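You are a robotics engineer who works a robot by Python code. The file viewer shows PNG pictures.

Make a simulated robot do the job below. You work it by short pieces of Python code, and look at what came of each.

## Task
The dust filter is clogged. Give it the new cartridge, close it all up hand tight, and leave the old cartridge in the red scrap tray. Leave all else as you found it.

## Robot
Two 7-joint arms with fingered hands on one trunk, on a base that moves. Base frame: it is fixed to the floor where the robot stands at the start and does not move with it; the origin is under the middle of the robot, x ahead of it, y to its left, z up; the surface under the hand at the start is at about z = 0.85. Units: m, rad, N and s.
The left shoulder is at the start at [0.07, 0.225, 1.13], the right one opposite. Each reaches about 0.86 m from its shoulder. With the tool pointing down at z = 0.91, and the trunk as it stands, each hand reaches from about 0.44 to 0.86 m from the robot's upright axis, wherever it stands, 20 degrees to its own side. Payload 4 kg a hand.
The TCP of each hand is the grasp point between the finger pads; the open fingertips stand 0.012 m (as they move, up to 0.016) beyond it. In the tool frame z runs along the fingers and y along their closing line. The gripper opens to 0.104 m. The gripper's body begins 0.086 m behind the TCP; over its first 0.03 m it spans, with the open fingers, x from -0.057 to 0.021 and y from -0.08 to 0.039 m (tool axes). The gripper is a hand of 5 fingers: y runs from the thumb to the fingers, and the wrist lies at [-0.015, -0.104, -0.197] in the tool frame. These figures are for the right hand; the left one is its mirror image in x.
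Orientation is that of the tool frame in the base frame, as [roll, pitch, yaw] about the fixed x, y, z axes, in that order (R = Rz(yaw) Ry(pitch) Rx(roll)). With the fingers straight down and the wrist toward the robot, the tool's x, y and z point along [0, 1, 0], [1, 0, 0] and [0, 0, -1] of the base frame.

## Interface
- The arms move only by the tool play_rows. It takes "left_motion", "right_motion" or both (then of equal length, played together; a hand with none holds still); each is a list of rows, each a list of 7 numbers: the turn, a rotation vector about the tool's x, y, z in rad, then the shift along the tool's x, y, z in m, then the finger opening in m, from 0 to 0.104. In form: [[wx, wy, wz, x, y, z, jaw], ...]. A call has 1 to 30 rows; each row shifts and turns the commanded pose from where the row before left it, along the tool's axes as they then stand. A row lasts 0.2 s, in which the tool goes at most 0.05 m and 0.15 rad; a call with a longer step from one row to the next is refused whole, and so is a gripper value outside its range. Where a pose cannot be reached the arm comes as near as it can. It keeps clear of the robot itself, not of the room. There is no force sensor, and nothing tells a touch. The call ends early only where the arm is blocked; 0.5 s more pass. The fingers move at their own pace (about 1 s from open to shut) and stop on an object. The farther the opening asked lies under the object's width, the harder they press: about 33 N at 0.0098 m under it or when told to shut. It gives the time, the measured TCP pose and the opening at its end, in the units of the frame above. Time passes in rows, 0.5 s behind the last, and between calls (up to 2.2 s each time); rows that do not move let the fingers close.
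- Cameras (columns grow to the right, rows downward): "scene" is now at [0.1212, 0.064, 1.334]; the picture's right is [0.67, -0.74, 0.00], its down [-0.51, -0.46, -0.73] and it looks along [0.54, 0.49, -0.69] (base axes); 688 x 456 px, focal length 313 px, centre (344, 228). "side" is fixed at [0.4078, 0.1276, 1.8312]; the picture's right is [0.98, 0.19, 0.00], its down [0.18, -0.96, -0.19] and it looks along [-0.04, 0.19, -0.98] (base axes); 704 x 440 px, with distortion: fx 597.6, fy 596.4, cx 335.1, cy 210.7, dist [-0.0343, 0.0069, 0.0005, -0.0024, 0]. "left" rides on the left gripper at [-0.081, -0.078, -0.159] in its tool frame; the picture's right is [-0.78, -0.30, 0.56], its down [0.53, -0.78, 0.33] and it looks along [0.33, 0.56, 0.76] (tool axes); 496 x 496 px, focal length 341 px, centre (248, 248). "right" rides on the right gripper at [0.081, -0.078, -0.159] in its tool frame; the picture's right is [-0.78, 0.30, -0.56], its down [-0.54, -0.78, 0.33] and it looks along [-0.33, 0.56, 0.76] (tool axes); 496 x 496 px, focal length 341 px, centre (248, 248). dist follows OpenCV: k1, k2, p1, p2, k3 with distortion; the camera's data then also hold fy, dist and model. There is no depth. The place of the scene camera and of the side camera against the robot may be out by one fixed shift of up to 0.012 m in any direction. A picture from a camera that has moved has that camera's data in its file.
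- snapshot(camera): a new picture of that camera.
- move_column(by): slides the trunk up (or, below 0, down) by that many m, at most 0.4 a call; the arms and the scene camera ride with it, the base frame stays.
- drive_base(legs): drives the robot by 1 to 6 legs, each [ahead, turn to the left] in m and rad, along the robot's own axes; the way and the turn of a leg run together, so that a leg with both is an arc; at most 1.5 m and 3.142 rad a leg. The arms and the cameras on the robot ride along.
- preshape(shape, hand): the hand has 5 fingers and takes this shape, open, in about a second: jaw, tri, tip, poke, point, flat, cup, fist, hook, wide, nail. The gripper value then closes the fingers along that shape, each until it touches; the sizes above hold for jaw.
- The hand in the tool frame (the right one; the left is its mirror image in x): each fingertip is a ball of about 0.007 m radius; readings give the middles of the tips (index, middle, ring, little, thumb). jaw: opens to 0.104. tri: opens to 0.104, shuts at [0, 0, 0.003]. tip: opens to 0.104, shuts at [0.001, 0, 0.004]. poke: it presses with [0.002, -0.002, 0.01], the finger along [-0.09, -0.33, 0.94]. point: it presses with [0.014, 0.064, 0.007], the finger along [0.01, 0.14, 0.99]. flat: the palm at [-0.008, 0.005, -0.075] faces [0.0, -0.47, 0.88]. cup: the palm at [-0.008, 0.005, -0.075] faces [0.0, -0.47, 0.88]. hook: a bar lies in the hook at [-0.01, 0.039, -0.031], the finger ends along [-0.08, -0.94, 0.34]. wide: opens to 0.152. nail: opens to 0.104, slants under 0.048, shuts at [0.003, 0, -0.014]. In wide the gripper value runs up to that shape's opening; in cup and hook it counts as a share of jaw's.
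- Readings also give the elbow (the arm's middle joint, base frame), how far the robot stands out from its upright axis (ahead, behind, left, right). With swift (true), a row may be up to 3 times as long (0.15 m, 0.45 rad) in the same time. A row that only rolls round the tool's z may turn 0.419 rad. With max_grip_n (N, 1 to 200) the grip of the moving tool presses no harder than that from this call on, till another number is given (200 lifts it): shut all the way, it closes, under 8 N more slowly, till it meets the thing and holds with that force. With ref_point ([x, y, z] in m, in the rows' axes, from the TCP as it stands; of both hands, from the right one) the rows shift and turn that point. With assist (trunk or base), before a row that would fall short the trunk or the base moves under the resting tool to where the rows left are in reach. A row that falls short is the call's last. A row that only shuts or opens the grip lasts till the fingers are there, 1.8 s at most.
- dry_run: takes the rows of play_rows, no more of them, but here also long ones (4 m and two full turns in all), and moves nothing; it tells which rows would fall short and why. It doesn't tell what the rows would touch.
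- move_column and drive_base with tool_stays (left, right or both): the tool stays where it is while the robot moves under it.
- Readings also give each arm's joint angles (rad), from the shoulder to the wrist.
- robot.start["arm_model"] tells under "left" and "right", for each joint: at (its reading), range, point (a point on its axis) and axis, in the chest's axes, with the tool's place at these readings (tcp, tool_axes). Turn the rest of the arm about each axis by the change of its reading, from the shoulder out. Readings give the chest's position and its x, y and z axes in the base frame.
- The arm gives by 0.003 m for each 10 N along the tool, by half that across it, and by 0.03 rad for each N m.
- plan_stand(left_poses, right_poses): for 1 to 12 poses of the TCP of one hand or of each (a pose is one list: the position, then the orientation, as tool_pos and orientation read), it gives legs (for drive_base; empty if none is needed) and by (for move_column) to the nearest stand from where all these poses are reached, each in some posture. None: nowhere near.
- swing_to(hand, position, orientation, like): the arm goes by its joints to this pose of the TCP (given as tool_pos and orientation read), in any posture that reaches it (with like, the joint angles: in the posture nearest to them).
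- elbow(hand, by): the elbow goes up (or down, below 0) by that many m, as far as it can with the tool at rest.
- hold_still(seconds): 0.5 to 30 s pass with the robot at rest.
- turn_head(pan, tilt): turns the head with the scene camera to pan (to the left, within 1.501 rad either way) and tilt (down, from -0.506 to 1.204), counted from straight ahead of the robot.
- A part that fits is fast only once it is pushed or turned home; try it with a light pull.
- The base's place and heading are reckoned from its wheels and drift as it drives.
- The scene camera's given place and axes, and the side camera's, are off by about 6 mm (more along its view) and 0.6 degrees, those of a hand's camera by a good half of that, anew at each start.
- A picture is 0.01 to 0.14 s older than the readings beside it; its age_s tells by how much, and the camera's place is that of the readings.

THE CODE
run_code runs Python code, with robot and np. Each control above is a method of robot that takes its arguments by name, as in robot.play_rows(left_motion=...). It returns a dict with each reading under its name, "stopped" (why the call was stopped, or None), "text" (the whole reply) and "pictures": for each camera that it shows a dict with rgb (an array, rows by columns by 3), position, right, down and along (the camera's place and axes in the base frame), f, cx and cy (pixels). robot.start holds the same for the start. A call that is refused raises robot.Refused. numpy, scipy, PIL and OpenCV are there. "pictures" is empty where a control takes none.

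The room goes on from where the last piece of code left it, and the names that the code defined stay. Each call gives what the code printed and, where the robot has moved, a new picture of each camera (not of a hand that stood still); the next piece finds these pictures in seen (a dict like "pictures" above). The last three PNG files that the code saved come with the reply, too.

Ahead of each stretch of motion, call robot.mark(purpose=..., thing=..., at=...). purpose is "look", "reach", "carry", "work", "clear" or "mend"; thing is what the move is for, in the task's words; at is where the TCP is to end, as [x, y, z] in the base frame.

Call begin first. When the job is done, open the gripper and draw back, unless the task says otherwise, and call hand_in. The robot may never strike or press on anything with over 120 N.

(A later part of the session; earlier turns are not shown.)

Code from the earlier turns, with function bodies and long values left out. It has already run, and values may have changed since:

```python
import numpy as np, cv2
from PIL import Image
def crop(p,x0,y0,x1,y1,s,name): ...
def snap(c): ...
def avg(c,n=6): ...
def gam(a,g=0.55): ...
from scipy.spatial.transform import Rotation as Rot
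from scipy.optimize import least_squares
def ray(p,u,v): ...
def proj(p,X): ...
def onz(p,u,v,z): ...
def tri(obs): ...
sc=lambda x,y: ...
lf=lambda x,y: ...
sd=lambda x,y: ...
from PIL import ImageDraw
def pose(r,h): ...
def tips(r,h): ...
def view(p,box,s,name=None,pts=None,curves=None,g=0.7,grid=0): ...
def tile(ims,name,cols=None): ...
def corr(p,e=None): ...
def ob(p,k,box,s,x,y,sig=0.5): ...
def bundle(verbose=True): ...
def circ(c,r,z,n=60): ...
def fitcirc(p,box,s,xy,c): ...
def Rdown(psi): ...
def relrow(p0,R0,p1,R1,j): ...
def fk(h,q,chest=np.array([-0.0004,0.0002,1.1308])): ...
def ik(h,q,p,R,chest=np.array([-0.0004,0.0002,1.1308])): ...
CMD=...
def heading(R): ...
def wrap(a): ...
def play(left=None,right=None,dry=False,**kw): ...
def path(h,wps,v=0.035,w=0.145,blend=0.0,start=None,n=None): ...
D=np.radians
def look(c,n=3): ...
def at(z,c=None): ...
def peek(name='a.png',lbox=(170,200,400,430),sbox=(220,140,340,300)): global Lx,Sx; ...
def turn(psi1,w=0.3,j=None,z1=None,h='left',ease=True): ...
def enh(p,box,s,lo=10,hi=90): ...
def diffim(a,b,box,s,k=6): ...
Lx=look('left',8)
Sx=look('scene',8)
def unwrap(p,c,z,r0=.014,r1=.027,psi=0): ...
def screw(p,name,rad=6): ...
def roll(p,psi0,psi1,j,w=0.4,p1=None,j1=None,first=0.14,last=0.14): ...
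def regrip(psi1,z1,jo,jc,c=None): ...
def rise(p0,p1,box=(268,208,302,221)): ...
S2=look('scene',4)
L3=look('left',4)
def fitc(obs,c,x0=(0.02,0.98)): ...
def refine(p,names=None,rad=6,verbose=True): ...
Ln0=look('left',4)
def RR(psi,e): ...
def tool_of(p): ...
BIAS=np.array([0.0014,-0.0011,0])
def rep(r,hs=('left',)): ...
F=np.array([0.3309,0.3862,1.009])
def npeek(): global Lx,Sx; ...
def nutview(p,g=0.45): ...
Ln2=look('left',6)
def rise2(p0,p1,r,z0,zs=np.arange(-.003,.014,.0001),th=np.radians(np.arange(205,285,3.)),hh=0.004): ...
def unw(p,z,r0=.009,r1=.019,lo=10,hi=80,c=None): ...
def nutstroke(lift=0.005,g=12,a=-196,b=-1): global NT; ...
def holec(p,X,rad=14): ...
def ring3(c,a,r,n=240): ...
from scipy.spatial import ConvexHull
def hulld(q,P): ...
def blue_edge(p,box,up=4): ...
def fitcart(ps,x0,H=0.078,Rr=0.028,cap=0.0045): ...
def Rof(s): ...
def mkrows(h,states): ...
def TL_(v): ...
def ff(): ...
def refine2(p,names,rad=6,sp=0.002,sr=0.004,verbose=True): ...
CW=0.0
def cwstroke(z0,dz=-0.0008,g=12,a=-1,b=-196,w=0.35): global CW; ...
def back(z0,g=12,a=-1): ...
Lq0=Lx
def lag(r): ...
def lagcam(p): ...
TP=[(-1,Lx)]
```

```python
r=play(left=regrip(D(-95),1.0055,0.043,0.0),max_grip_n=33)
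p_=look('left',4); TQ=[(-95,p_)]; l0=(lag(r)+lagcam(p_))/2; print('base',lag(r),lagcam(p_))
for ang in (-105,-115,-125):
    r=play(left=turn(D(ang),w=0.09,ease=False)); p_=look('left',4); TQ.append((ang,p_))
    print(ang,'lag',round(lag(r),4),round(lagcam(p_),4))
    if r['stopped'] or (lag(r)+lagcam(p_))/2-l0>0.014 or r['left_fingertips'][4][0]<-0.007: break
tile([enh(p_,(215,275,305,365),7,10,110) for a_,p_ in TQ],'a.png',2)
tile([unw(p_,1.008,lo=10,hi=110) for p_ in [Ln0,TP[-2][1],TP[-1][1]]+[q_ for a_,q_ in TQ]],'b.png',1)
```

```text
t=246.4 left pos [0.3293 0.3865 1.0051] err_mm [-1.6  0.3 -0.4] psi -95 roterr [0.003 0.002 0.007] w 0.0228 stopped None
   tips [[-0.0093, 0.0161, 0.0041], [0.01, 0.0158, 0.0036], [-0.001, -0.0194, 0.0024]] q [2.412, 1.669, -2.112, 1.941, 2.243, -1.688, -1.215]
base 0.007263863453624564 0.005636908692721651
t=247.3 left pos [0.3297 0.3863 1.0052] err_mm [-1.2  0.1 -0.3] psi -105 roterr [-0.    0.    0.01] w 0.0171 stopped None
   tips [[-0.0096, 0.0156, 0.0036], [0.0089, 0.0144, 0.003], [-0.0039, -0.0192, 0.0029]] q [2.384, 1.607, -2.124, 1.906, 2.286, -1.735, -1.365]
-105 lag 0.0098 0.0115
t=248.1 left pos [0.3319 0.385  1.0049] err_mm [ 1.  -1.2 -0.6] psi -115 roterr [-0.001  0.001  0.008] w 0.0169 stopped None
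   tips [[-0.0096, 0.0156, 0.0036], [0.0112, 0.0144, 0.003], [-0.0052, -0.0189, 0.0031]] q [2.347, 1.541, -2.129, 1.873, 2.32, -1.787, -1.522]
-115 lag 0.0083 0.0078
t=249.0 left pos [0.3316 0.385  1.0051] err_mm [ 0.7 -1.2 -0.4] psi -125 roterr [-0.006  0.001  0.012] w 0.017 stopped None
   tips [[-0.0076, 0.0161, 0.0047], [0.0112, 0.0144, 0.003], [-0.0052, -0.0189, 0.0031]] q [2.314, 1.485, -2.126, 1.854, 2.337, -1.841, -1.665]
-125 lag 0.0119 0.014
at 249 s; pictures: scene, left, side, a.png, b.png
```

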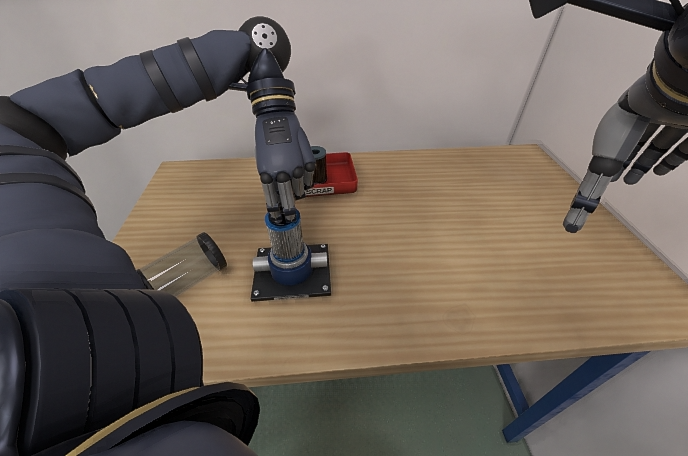

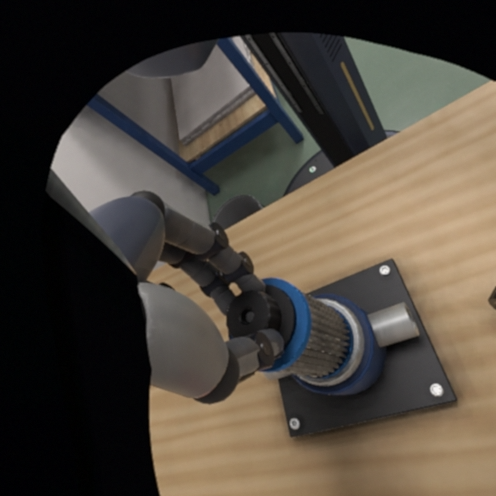

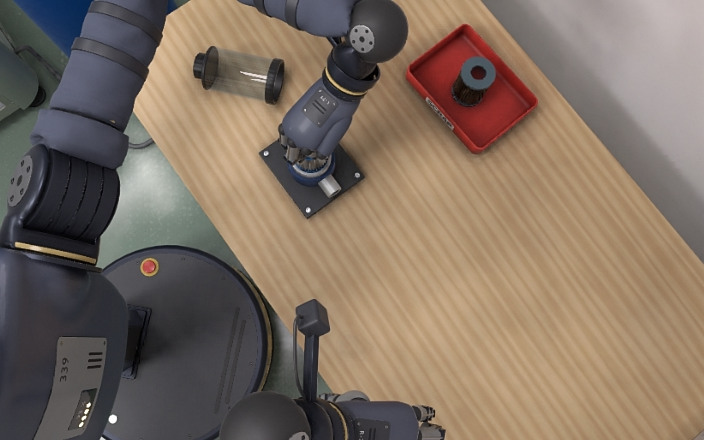

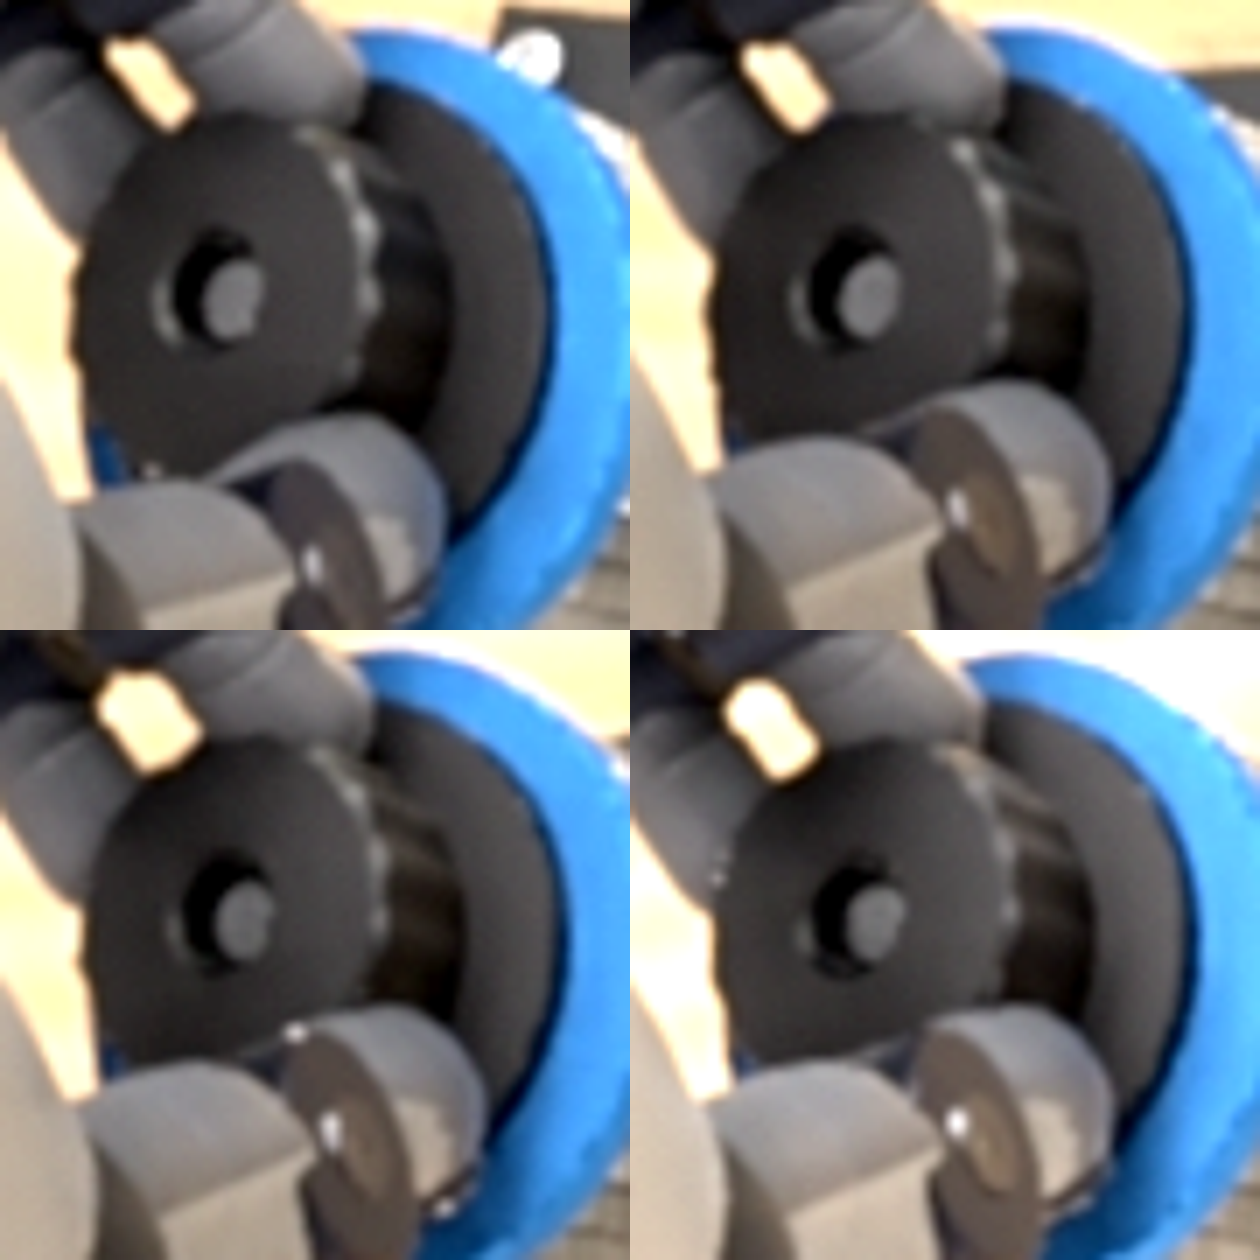

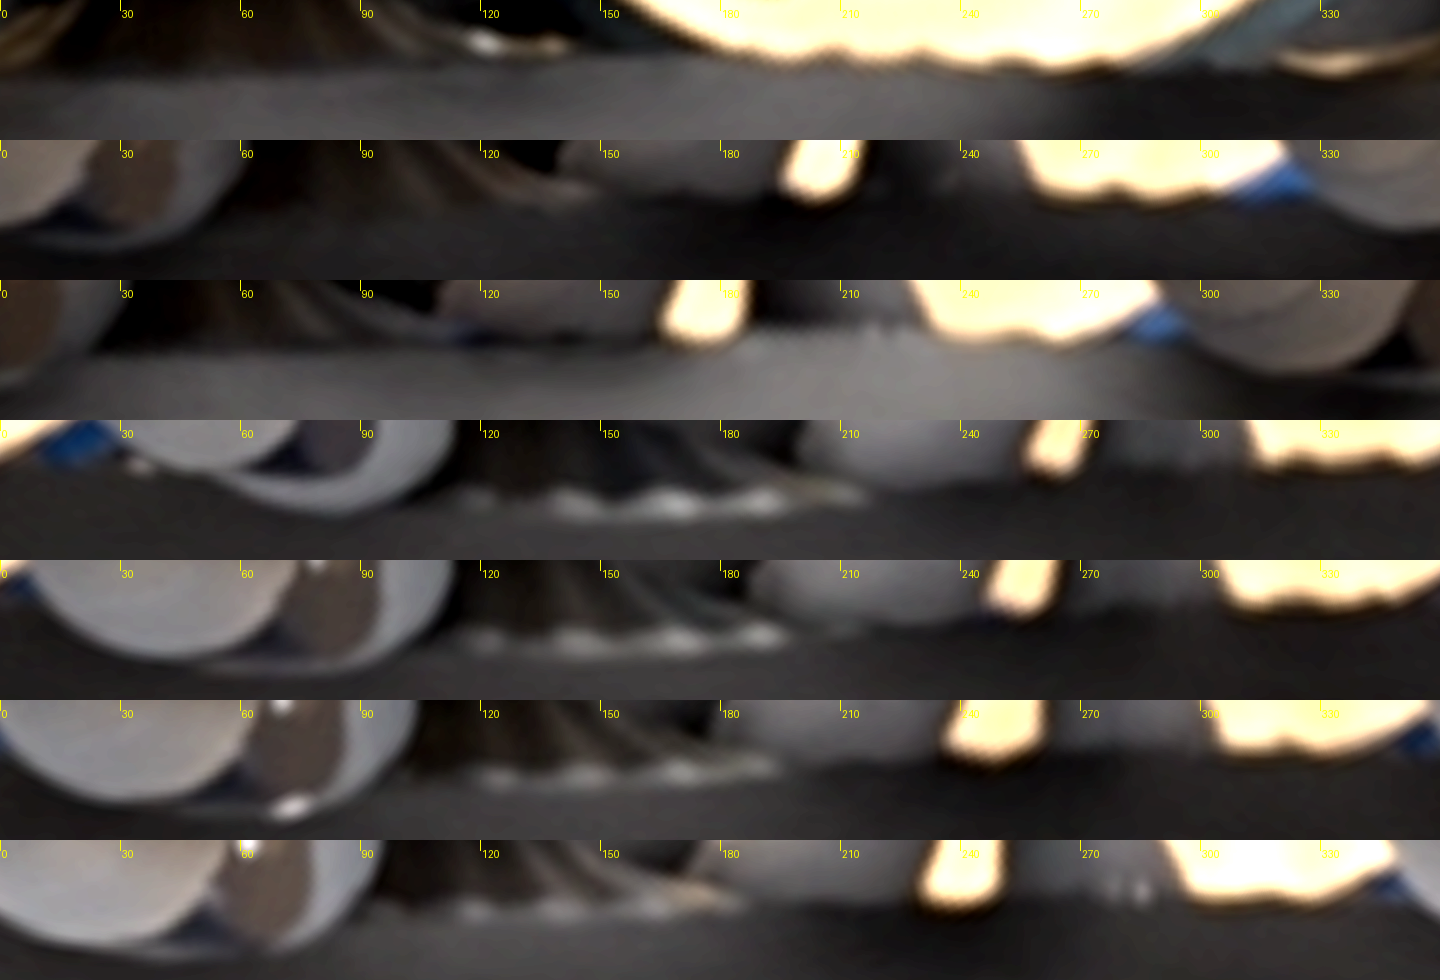

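```python
for ang in (-135,-145,-155):
    r=play(left=turn(D(ang),w=0.09,ease=False)); p_=look('left',4); TQ.append((ang,p_))
    print(ang,'lag',round(lag(r),4),round(lagcam(p_),4))
    if r['stopped'] or (lag(r)+lagcam(p_))/2-l0>0.014 or r['left_fingertips'][4][0]<-0.008: break
tile([enh(p_,(215,275,305,365),7,10,110) for a_,p_ in TQ[3:]],'a.png',2)
def unw2(p,z,t0=200,t1=380,lo=30,hi=160):
    q=corr(p); 
    # centre on the nut's hole as seen
    uv=proj(q,at(1.009))[0]; x0,y0=int(uv[0])-14,int(uv[1])-14
    th=np.radians(np.arange(t0,t1,0.125)); rs=np.linspace(.0185,.0115,140)
    X=np.stack([F[0]+np.outer(rs,np.cos(th)),F[1]+np.outer(rs,np.sin(th)),np.full((len(rs),len(th)),z)],-1)
    uv=proj(q,X.reshape(-1,3)).reshape(len(rs),len(th),2).astype(np.float32)-0.5
    a=cv2.remap(p['rgb'],uv[...,0],uv[...,1],cv2.INTER_CUBIC).astype(float)
    im=Image.fromarray((np.clip((a-lo)/(hi-lo),0,1)*255).astype(np.uint8)); d=ImageDraw.Draw(im)
    for k in range(t0,t1,10): d.line([((k-t0)*8,120),((k-t0)*8,140)],fill='yellow'); d.text(((k-t0)*8+2,125),str(k),fill='yellow')
    return im
tile([unw2(q_,1.008) for a_,q_ in TQ],'b.png',1)
```

```text
t=249.8 left pos [0.3319 0.3845 1.0051] err_mm [ 1.  -1.7 -0.4] psi -135 roterr [-0.007  0.     0.016] w 0.017 stopped None
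   tips [[-0.0076, 0.0161, 0.0047], [0.0108, 0.013, 0.0028], [-0.0036, -0.0192, 0.0034]] q [2.281, 1.429, -2.119, 1.841, 2.34, -1.895, -1.799]
-135 lag 0.0164 0.0153
t=250.5 left pos [0.3309 0.3838 1.0057] err_mm [-0.  -2.4  0.2] psi -145 roterr [-0.005  0.001  0.024] w 0.0171 stopped None
   tips [[-0.0076, 0.0161, 0.0047], [0.0108, 0.013, 0.0028], [-0.0055, -0.0196, 0.0029]] q [2.25, 1.382, -2.105, 1.84, 2.33, -1.948, -1.929]
-145 lag 0.0239 0.0217
at 250 s; pictures: scene, left, side, a.png, b.png
```

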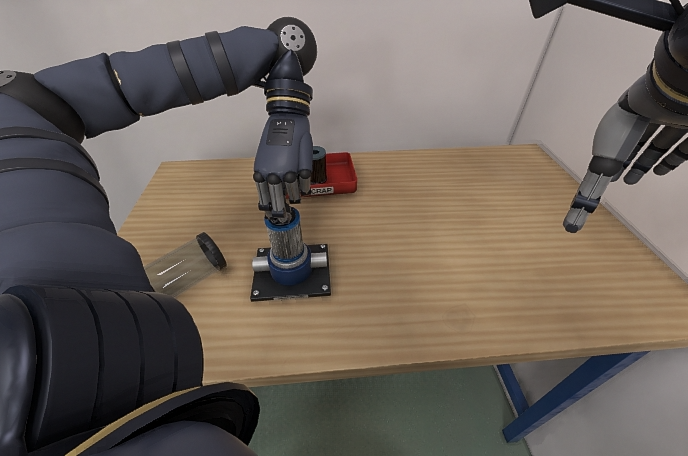

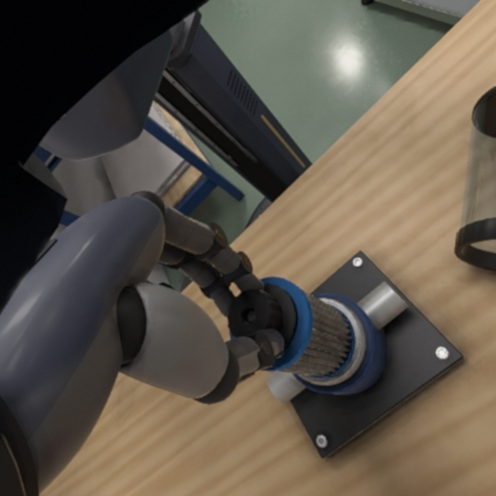

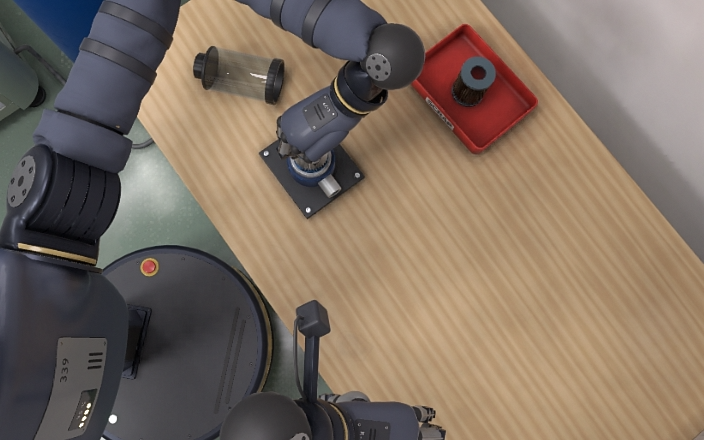

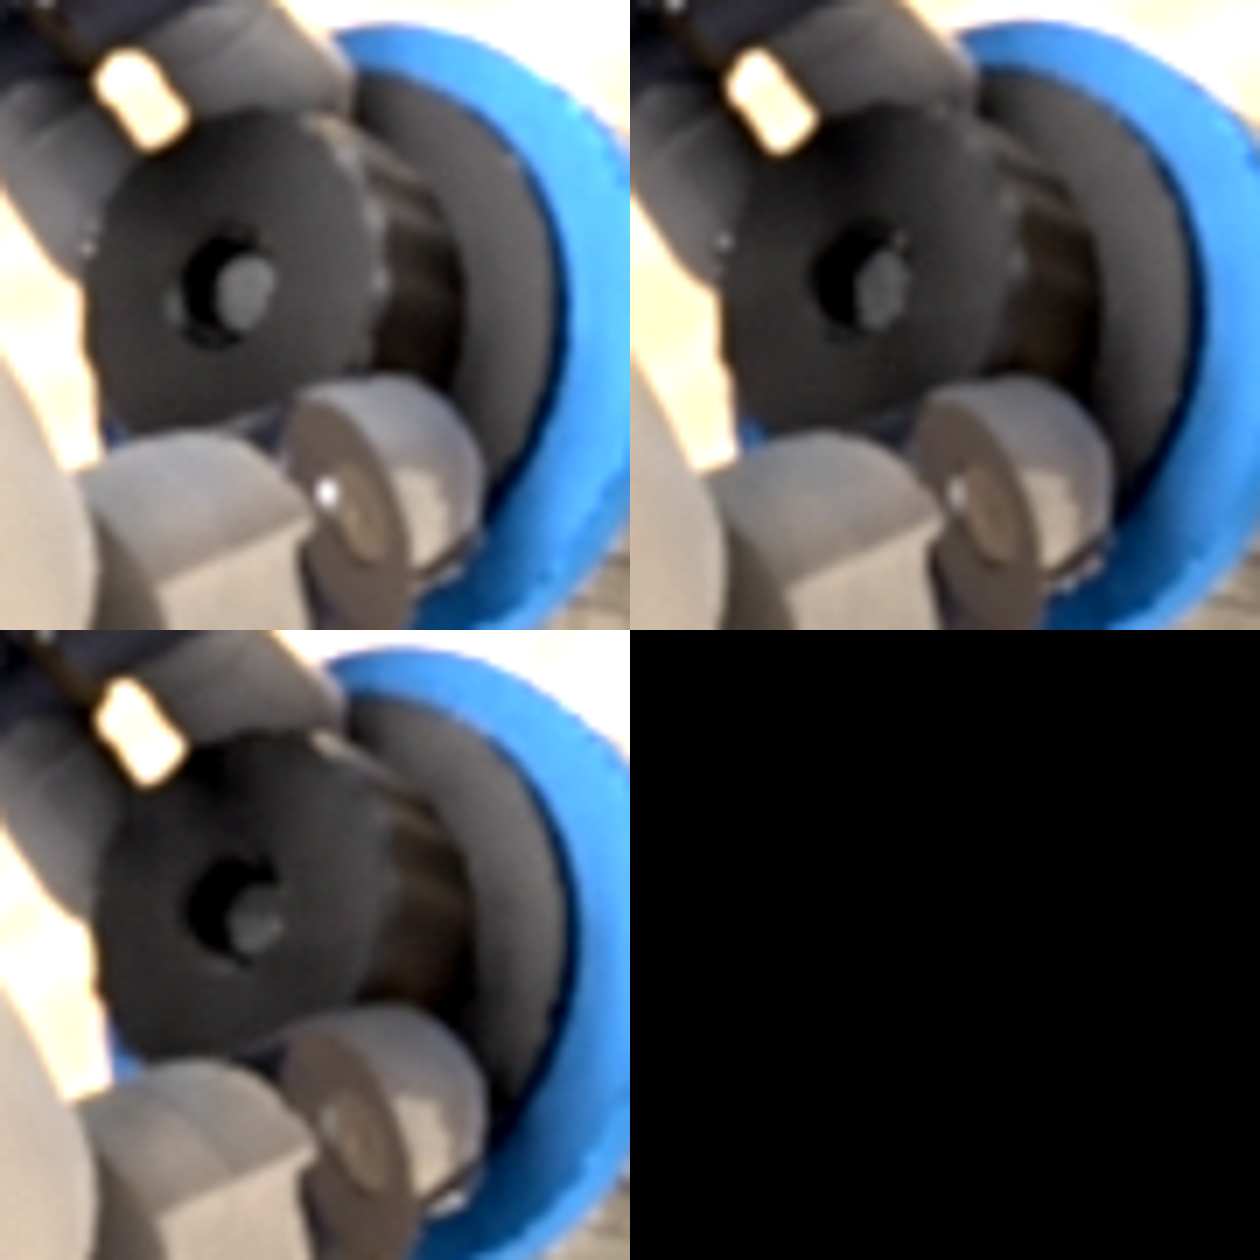

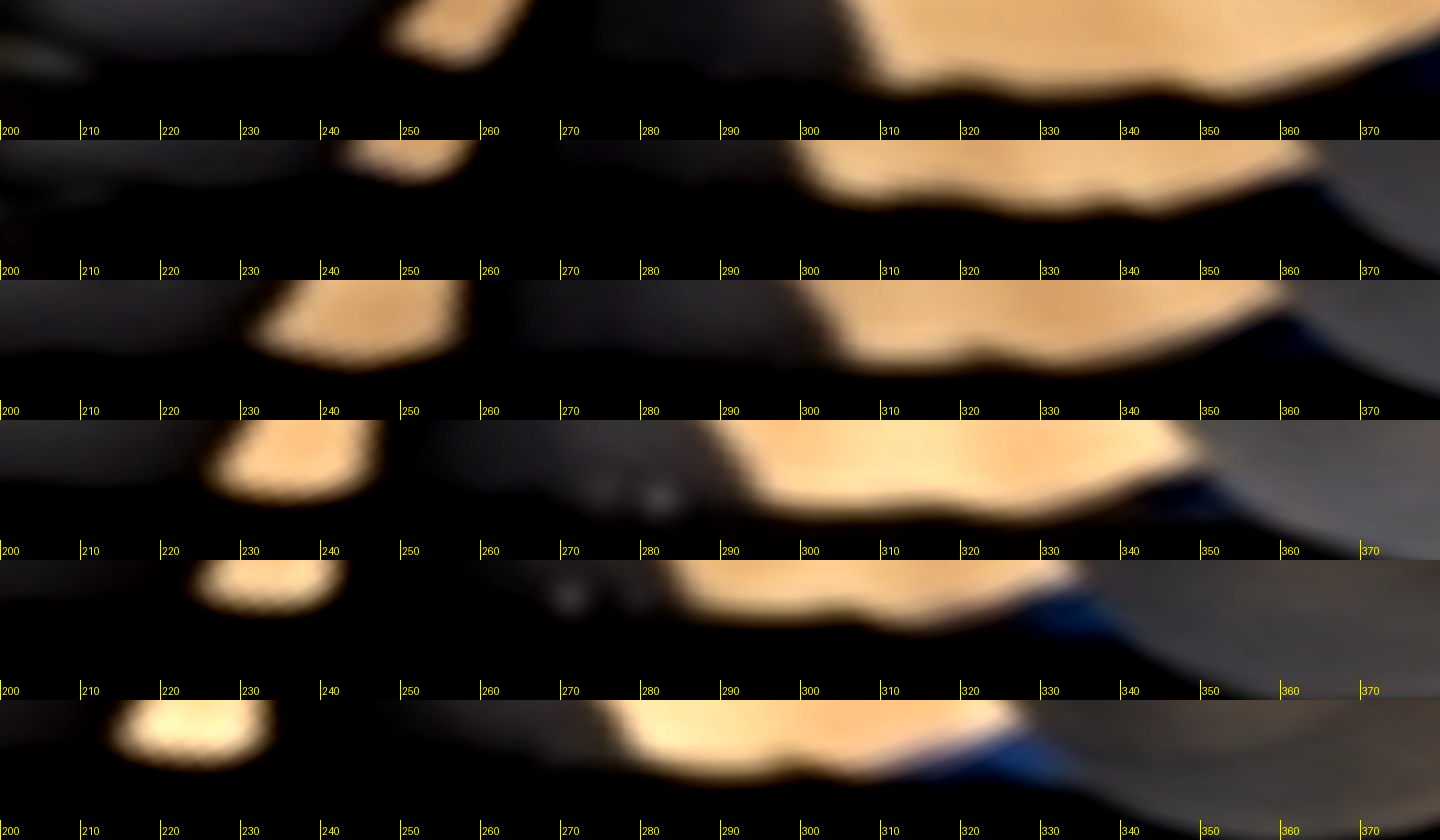

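```python
Db=look('side',5); Lb_=TP[-1][1]
def bowlgeo(b,a):
    a=np.array(a)/np.linalg.norm(a)
    return [ring3(b,a,.0385,90),ring3(b+a*.014,a,.0385,90),ring3(b+a*.117,a,.037,90),ring3(b+a*.122,a,.037,90),ring3(b+a*.141,a,.0205,60)]
b0=onz(corr(Db),180+480/5,30+262/5,0.888); b1=onz(corr(Db),180+148/5,30+188/5,0.888); print(b0,b1,np.linalg.norm(b1-b0))
g=bowlgeo(b0,b1-b0)
tile([view(corr(Db),(185,35,295,115),8,g=0.7,curves=g,grid=10),view(corr(S2),(120,225,240,320),7,g=0.7,curves=g,grid=10)],'a.png')
tile([view(corr(Lb_),(285,70,445,230),5,g=0.7,curves=g,grid=20),view(corr(L3),(280,235,496,385),4.5,g=0.7,curves=g,grid=20)],'b.png')
```

```text
[0.248  0.5081 0.888 ] [0.1329 0.5139 0.888 ] 0.11525588933654954
at 250 s; pictures: a.png, b.png
```

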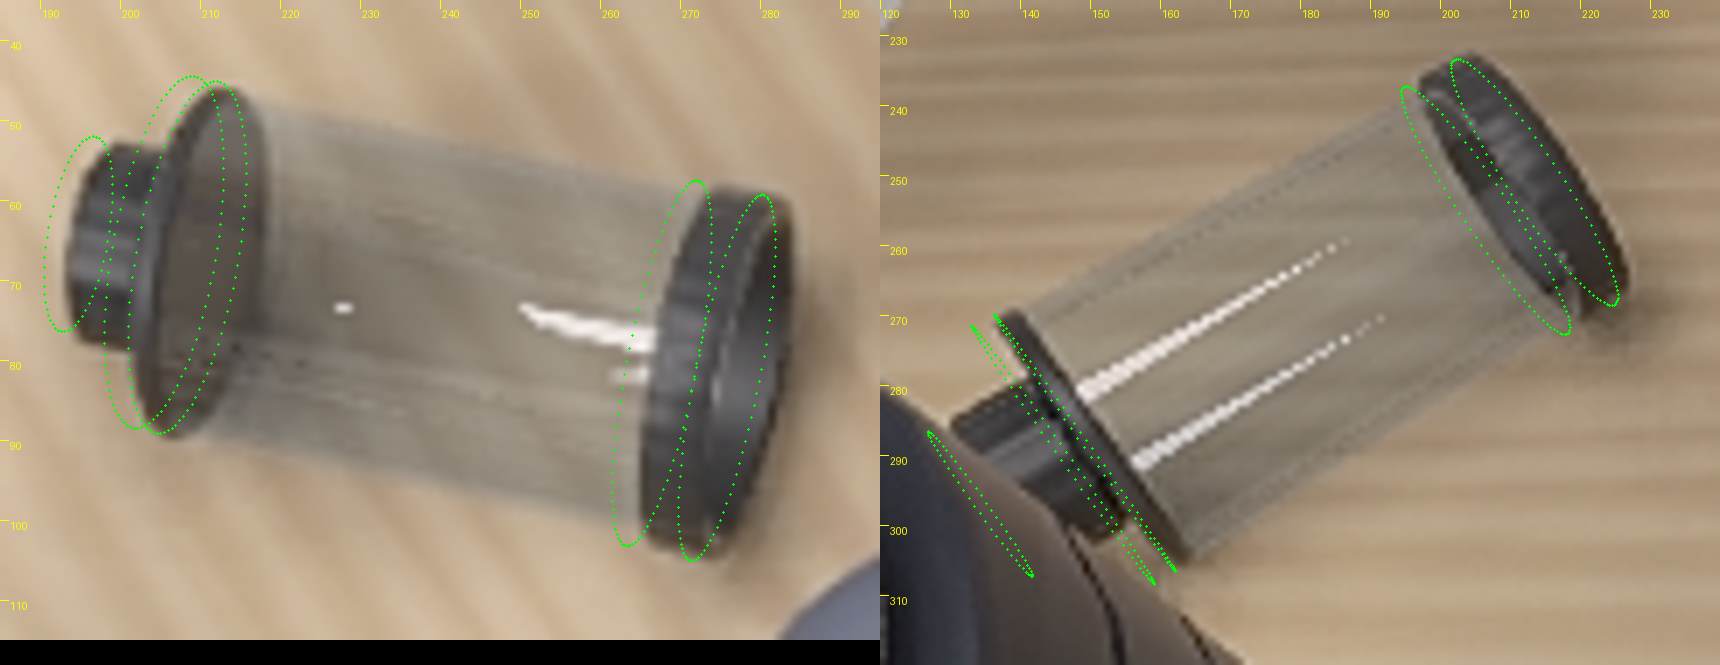

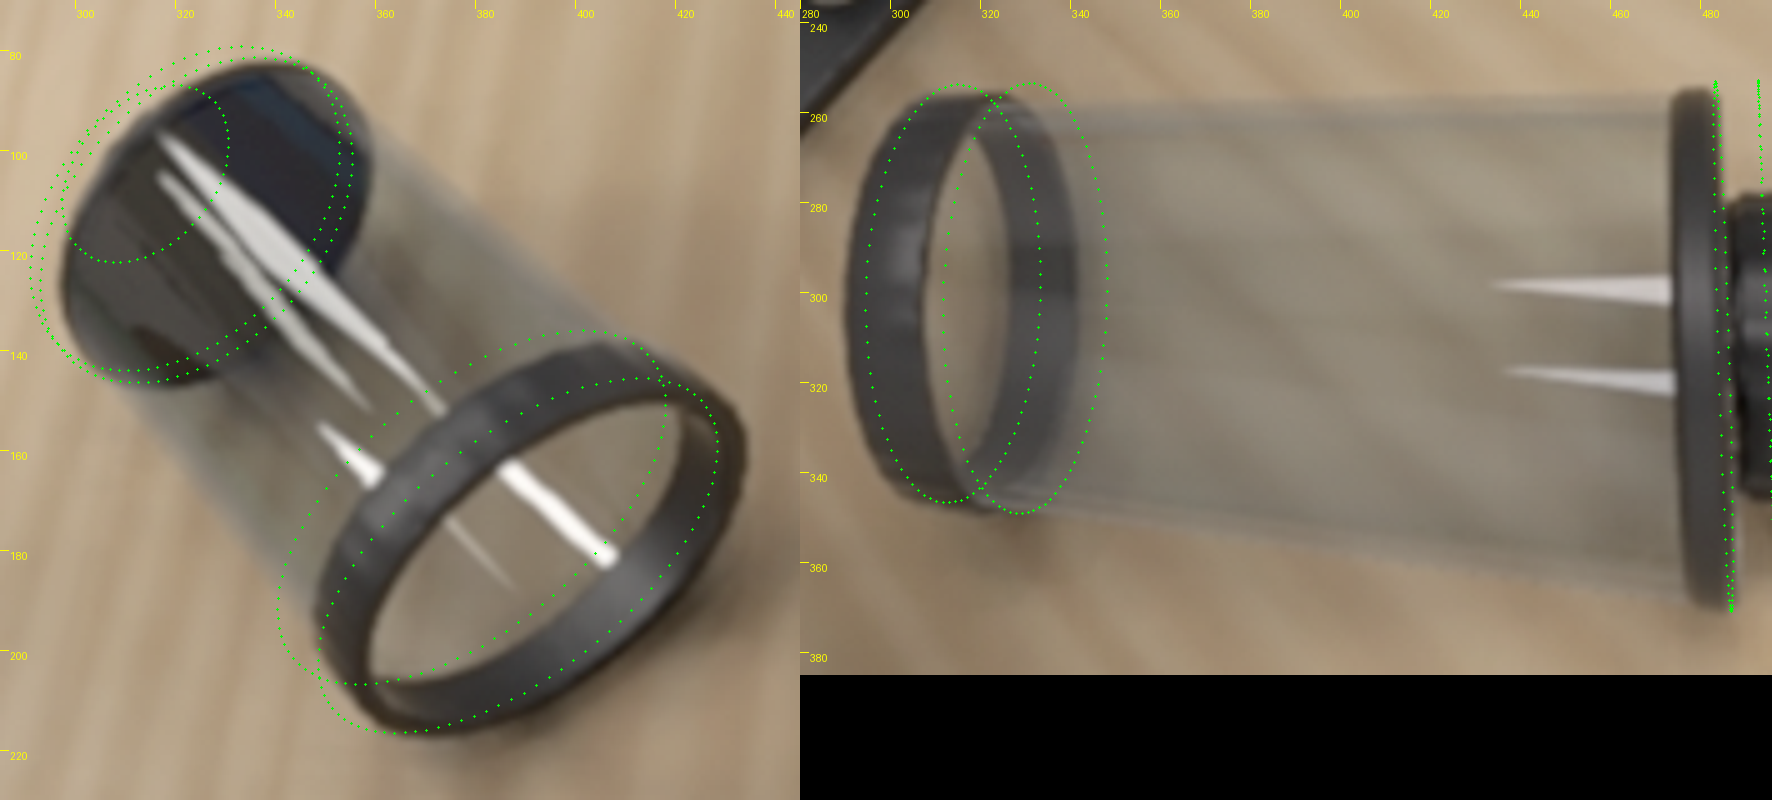

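```python
BD=dict(ring=(0.,0.012,.0385),lid=(.1135,.119,.037),knob=(.119,.138,.0205))
def parts(b,a,BD=BD,n=120):
    a=np.array(a,float)/np.linalg.norm(a)
    return {k:np.r_[ring3(b+a*s0,a,r,n),ring3(b+a*s1,a,r,n)] for k,(s0,s1,r) in BD.items()}
def edges(p,b,a,win=3.0,keep=None):
    """dark-to-bright edge points on the outlines of ring, lid and knob"""
    g=p['rgb'].astype(np.float32).mean(2); P=parts(b,a); Q={k:proj(p,v) for k,v in P.items()}; out={}
    for k,q in Q.items():
        H=ConvexHull(q); V=q[H.vertices]; V=np.r_[V,V[:1]]; L=np.r_[0,np.cumsum(np.linalg.norm(np.diff(V,axis=0),axis=1))]
        ts=np.arange(0,L[-1],2.0); pt=lambda t:np.c_[np.interp(t%L[-1],L,V[:,0]),np.interp(t%L[-1],L,V[:,1])]
        X=pt(ts); T=pt(ts+1)-pt(ts-1); Nn=np.c_[T[:,1],-T[:,0]]; Nn/=np.linalg.norm(Nn,axis=1)[:,None]; Nn*=np.sign(((X-V.mean(0))*Nn).sum(1))[:,None]
        s=np.arange(-win-1,win+1.01,0.25); E=[]
        for x,nn in zip(X,Nn):
            if any(hulld(Q[k2],x[None])[0]<1.5 for k2 in Q if k2!=k): continue
            if not(6<x[0]<g.shape[1]-6 and 6<x[1]<g.shape[0]-6): continue
            uv=(x+np.outer(s,nn)-0.5).astype(np.float32); v=cv2.remap(g,uv[None,:,0],uv[None,:,1],cv2.INTER_CUBIC)[0]
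            d=v[8:]-v[:-8]; i=int(d.argmax())
            if d[i]>28 and 0<i<len(d)-1 and v[i]<70: E.append(x+nn*s[i+4])
        out[k]=np.array(E).reshape(-1,2)
    return out
def fitbowl(ps,b,a,wins=(4,2.5,1.5),verbose=True):
    b=np.array(b,float); a=np.array(a,float)/np.linalg.norm(a)
    for win in wins:
        E=[(p,edges(p,b,a,win)) for p in ps]; e1=np.cross(a,[0.3,0.9,0.2]); e1/=np.linalg.norm(e1); e2=np.cross(a,e1)
        def f(x):
            P=parts(b+x[:3],a+x[3]*e1+x[4]*e2)
            return np.concatenate([hulld(proj(p,P[k]),e[k]) for p,e in E for k in e if len(e[k])]+[x[:3]/0.02,x[3:]/0.2])
        s=least_squares(f,np.zeros(5),x_scale=[1e-3]*3+[1e-2]*2,loss='soft_l1',f_scale=0.4); x=s.x; b=b+x[:3]; a=a+x[3]*e1+x[4]*e2; a/=np.linalg.norm(a)
    if verbose: print('bowl',b,a,'n',[sum(len(v) for v in e.values()) for p,e in E],'med',np.median(np.abs(s.fun)).round(2))
    return b,a
bb,ba=fitbowl([corr(Db),corr(S2),corr(Lb_),corr(L3)],[0.2512,0.5085,0.8885],[-0.9987,0.05,-0.01])
g=[v[::2] for v in parts(bb,ba).values()]
tile([view(corr(Db),(185,35,295,115),6,g=0.7,curves=g),view(corr(S2),(120,225,240,320),5,g=0.7,curves=g),view(corr(Lb_),(285,70,445,230),3.3,g=0.7,curves=g),view(corr(L3),(280,235,496,385),3.5,g=0.7,curves=g)],'a.png',2)
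def tiltR(psi,tau): return Rdown(psi)@Rot.from_rotvec([0,tau,0]).as_matrix()@Rdown(psi).T
def ST(p,psi,j,tau): return (np.array(p,float),psi,j,tiltR(psi,tau))
psiB=np.arctan2(-ba[1],-ba[0])-np.pi/2; print('psiB',np.degrees(psiB))
GB=bb+ba*0.075-[0,0,0.006]
for th in (20,30,40):
  for pe in (-20,10):
    th_=D(th)
    st=[ST(at(1.045),D(-140),.05,0),ST(GB+[0.03,-0.03,0.15],psiB,.1,th_*0.7),ST(GB+[0,0,0.07],psiB,.1,th_),ST(GB,psiB,.1,th_)]
    for t in np.linspace(0.125,1,8): st.append(ST(GB+[0.05*t,-0.03*t,0.06+0.17*t],psiB+(D(pe)-psiB)*t,0.,th_-np.pi/2*t))
    st+=[ST(at(1.11),D(pe),0.,th_-np.pi/2),ST(at(1.04),D(pe),0.,th_-np.pi/2),ST(at(0.978),D(pe),0.,th_-np.pi/2)]
    print(th,pe,robot.dry_run(left_motion=mkrows('left',st)[0])['text'].split('\n')[0])
```

```text
bowl [0.2499 0.5116 0.8846] [-0.9991  0.0409 -0.0055] n [83, 75, 116, 82] med 0.31
psiB -92.34633296254363
20 -20 every row is in reach
20 10 every row is in reach
30 -20 every row is in reach
30 10 every row is in reach
40 -20 every row is in reach
40 10 every row is in reach
at 250 s; pictures: scene, side, a.png
```

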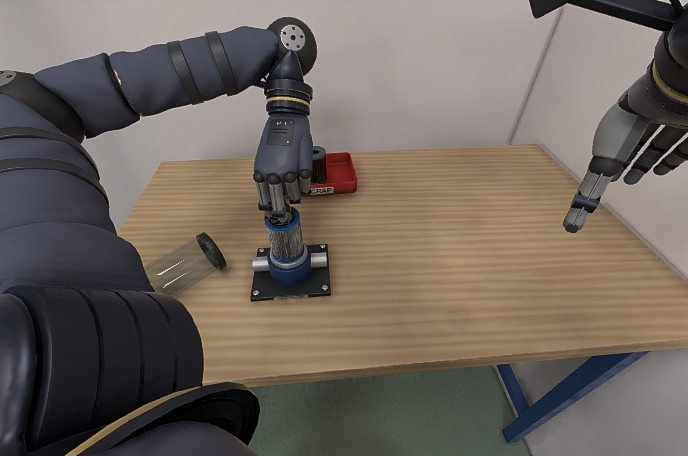

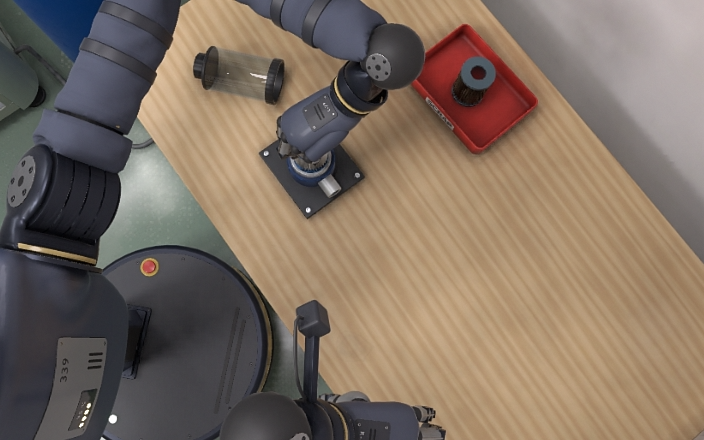

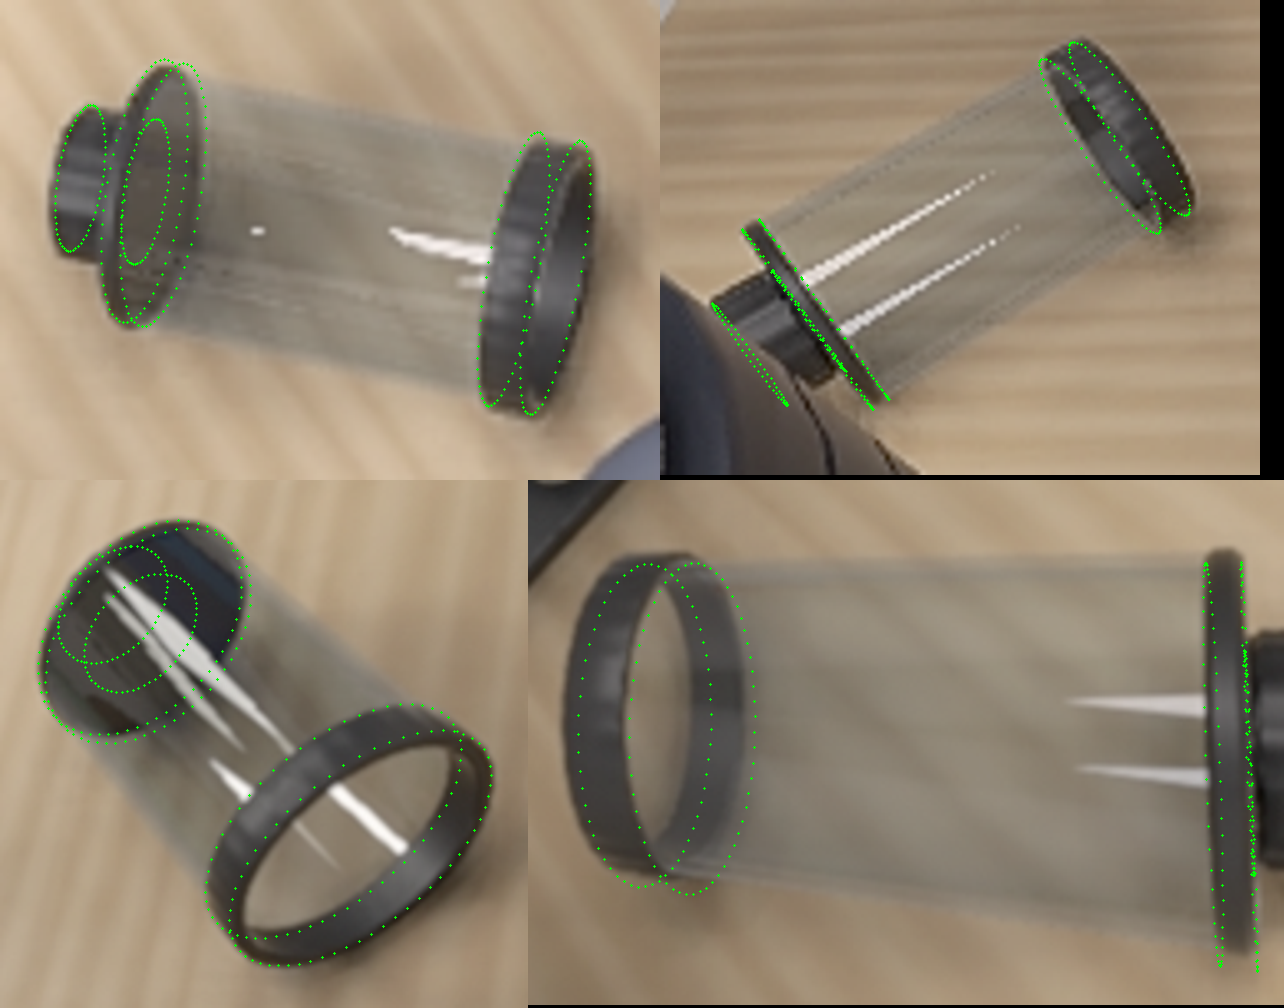

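```python
def pathT(start,wps,v=0.03,w=0.13,blend=1.5):
    """start and wps: (p,psi,j,tau)"""
    X=np.array([np.r_[p,psi,j,tau] for p,psi,j,tau in [start]+wps])
    L=np.maximum(np.maximum(np.linalg.norm(np.diff(X[:,:3],axis=0),axis=1)/v,np.hypot(np.diff(X[:,3]),np.diff(X[:,5]))/w),1e-3)
    T=np.r_[0,np.cumsum(L)]; tot=T[-1]+blend; n=max(1,int(np.ceil(tot-1e-6))); out=[]
    for k in range(1,n+1):
        t=tot*k/n; ts=np.linspace(t-blend,t,21); x=np.array([np.interp(ts,T,X[:,i]).mean() for i in range(6)])
        if k==n: x=X[-1]
        out.append(ST(x[:3],x[3],x[4],x[5]))
    return out
robot.mark(purpose='clear',thing='cartridge nut',at=list(at(1.05)))
c=CMD['left']; r=play(left=[(c['p'],c['psi'],0.046),(at(1.015),D(-142),0.05),(at(1.035),D(-136),0.055),(at(1.055),D(-129),0.06)])
Lt=look('left',3); St=look('scene',4)
print('nut height against the start',rise2(S2,St,0.001,1.009),rise2(S2,St,0.0225,0.992),'cartridge',rise2(S2,St,0.028,0.983))
TH=D(25); ba=np.array([-0.999,0.045,-0.008]); bb=np.array([0.2508,0.5098,0.8875]); psiB=np.arctan2(-ba[1],-ba[0])-np.pi/2
GB=bb+ba*0.077-[0,0,0.006]
robot.mark(purpose='mend',thing='fallen filter bowl',at=list(GB))
r=robot.preshape(shape='jaw',hand='left'); CMD['left']['j']=0.104
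st=pathT((at(1.055),D(-129),0.104,0),[(GB+[0.02,-0.02,0.155],psiB,0.104,TH*0.8),(GB+[0,0,0.065],psiB,0.104,TH)],v=0.032)
play(left=st,dry=True); r=play(left=st); print(r['left_elbow'])
Lh=look('left',4); Sh=look('scene',3); Dh=look('side',3)
g=[v[::2] for v in parts(bb,ba).values()]
tile([view(corr(Lh),(130,130,496,496),2.2,g=0.7,curves=g),view(corr(St),(255,185,320,290),7.6,g=0.7)],'a.png')
```

```text
t=252.6 left pos [0.331  0.3845 1.0546] err_mm [ 0.1 -1.7 -0.4] psi -129 roterr [-0.005 -0.001  0.003] w 0.0585 stopped None
   tips [[-0.008, 0.0366, 0.0045], [0.0088, 0.0366, 0.0045], [0.001, -0.0377, 0.0028]] q [2.396, 1.417, -2.101, 1.803, 2.424, -1.95, -1.656]
nut height against the start (-1.2, 0.93) (-0.1, 0.94) cartridge (-2.4, 0.19)
every row is in reach
left fingertips at the last pose, as now bent (base frame): [[0.168, 0.451, 0.94], [0.184, 0.451, 0.946], [0.198, 0.458, 0.955], [0.204, 0.459, 0.978], [0.177, 0.57, 0.944]]
t=256.2 left pos [0.172  0.5103 0.9452] err_mm [-1.9 -3.  -0.7] psi -93 roterr [-0.004 -0.002  0.003] w 0.0988 stopped None
   tips [[-0.0057, 0.0596, 0.0036], [0.0108, 0.0585, 0.0044], [0.0006, -0.06, 0.0007]] q [1.836, 2.407, -1.597, 1.943, 2.22, -1.728, -2.086]
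[-0.152, 0.4623, 1.0658]
at 256 s; pictures: scene, left, side, a.png
```

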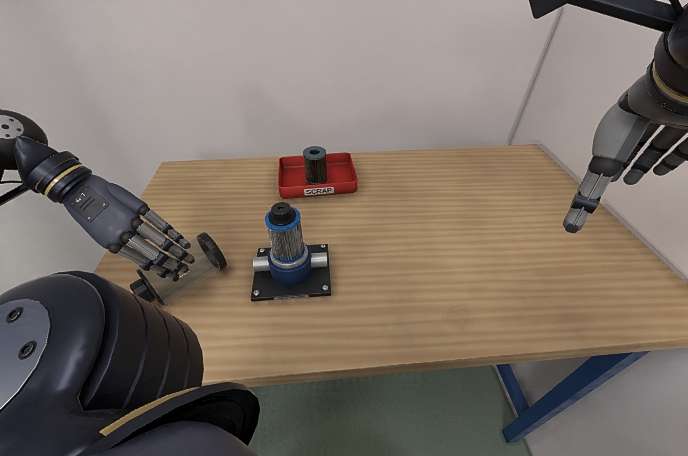

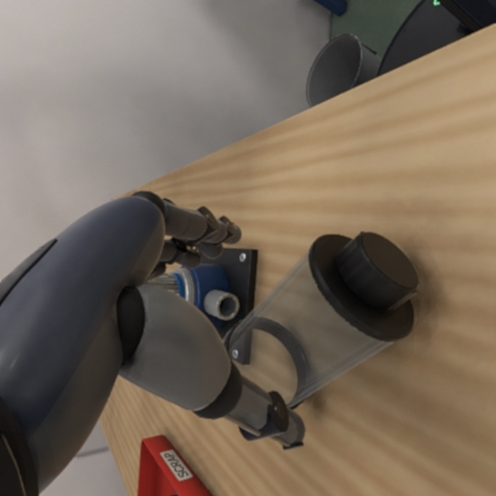

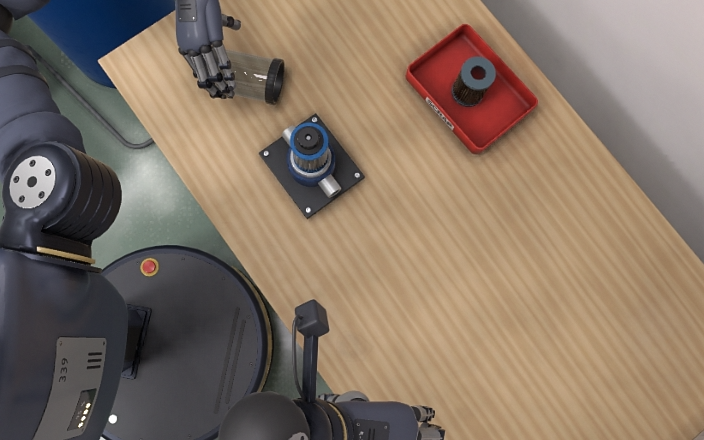

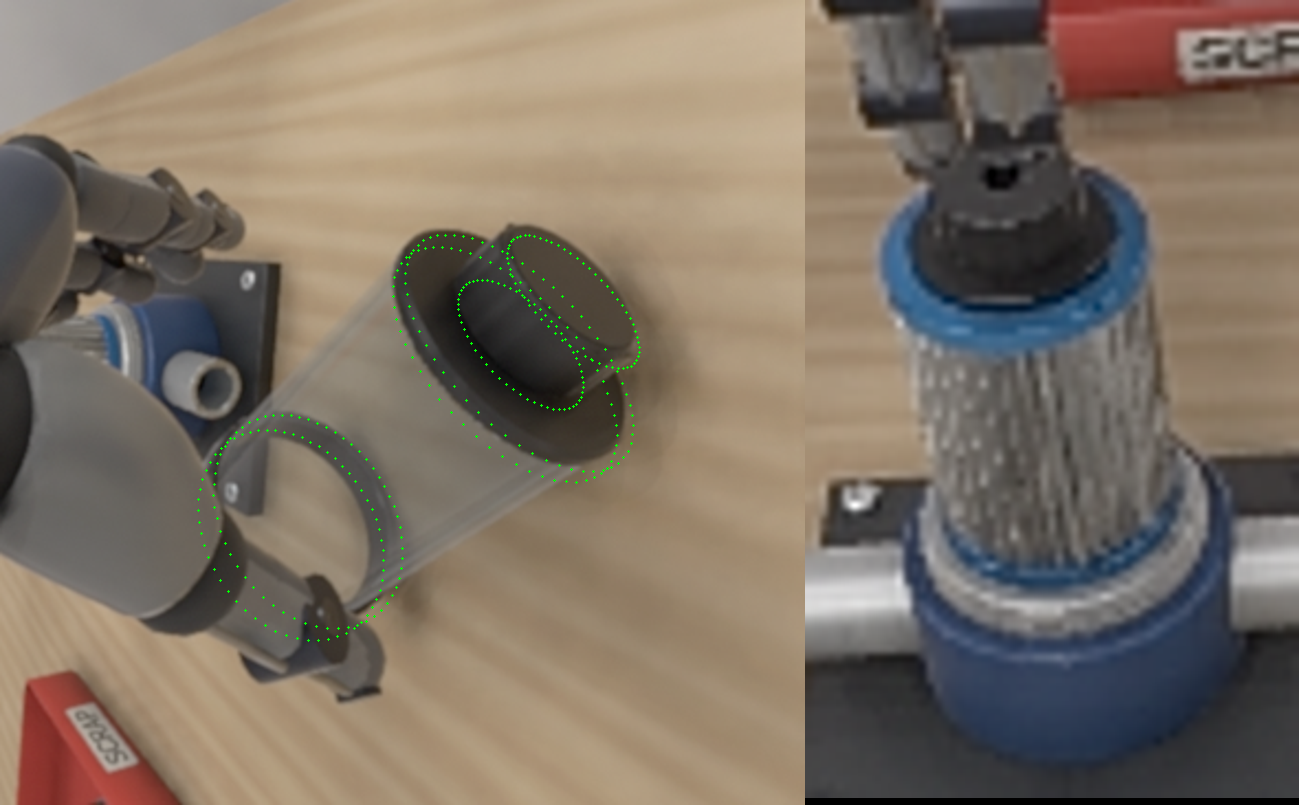

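```python
GB=GB+[0.001,-0.0005,0]
st=[ST(GB+[0,0,z],psiB,j,TH) for z,j in ((0.052,.104),(0.034,.104),(0.018,.102),(0.006,.098),(0,.094))]
r=play(left=st); print(r['left_elbow'])
Lh2=look('left',3)
ok=not r['stopped'] and np.linalg.norm(pose(r,'left')[0]-BIAS-GB)<0.006
if ok:
    r=play(left=[ST(GB,psiB,0.,TH)]*3,max_grip_n=14); print(r['left_fingertips'])
Lh3=look('left',4); Sh3=look('scene',3)
tile([view(Lh2,(100,100,420,460),2.2,g=0.7),view(Lh3,(100,100,420,460),2.2,g=0.7)],'a.png')
view(Sh3,(90,190,250,330),6,'b.png')
```

```text
t=257.4 left pos [0.1735 0.5099 0.8807] err_mm [-1.4 -2.9 -0.2] psi -93 roterr [-0.004 -0.001  0.006] w 0.0933 stopped None
   tips [[-0.0065, 0.054, 0.0047], [0.0107, 0.0535, 0.0038], [-0.0003, -0.0549, 0.0026]] q [1.873, 2.431, -1.798, 1.927, 2.115, -1.62, -2.203]
[-0.1549, 0.4558, 1.0537]
t=259.3 left pos [0.1735 0.5101 0.881 ] err_mm [-1.4 -2.7  0.1] psi -93 roterr [-0.004 -0.001  0.006] w 0.0674 stopped None
   tips [[-0.0061, 0.0363, 0.0045], [0.011, 0.0389, 0.0044], [-0.0001, -0.0421, 0.0023]] q [1.873, 2.431, -1.796, 1.927, 2.115, -1.621, -2.203]
[[-0.0061, 0.0363, 0.0045], [0.011, 0.0389, 0.0044], [0.0289, 0.0389, 0.0], [0.0423, 0.0363, -0.0126], [-0.0001, -0.0421, 0.0023]]
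at 259 s; pictures: scene, left, side, a.png, b.png
```

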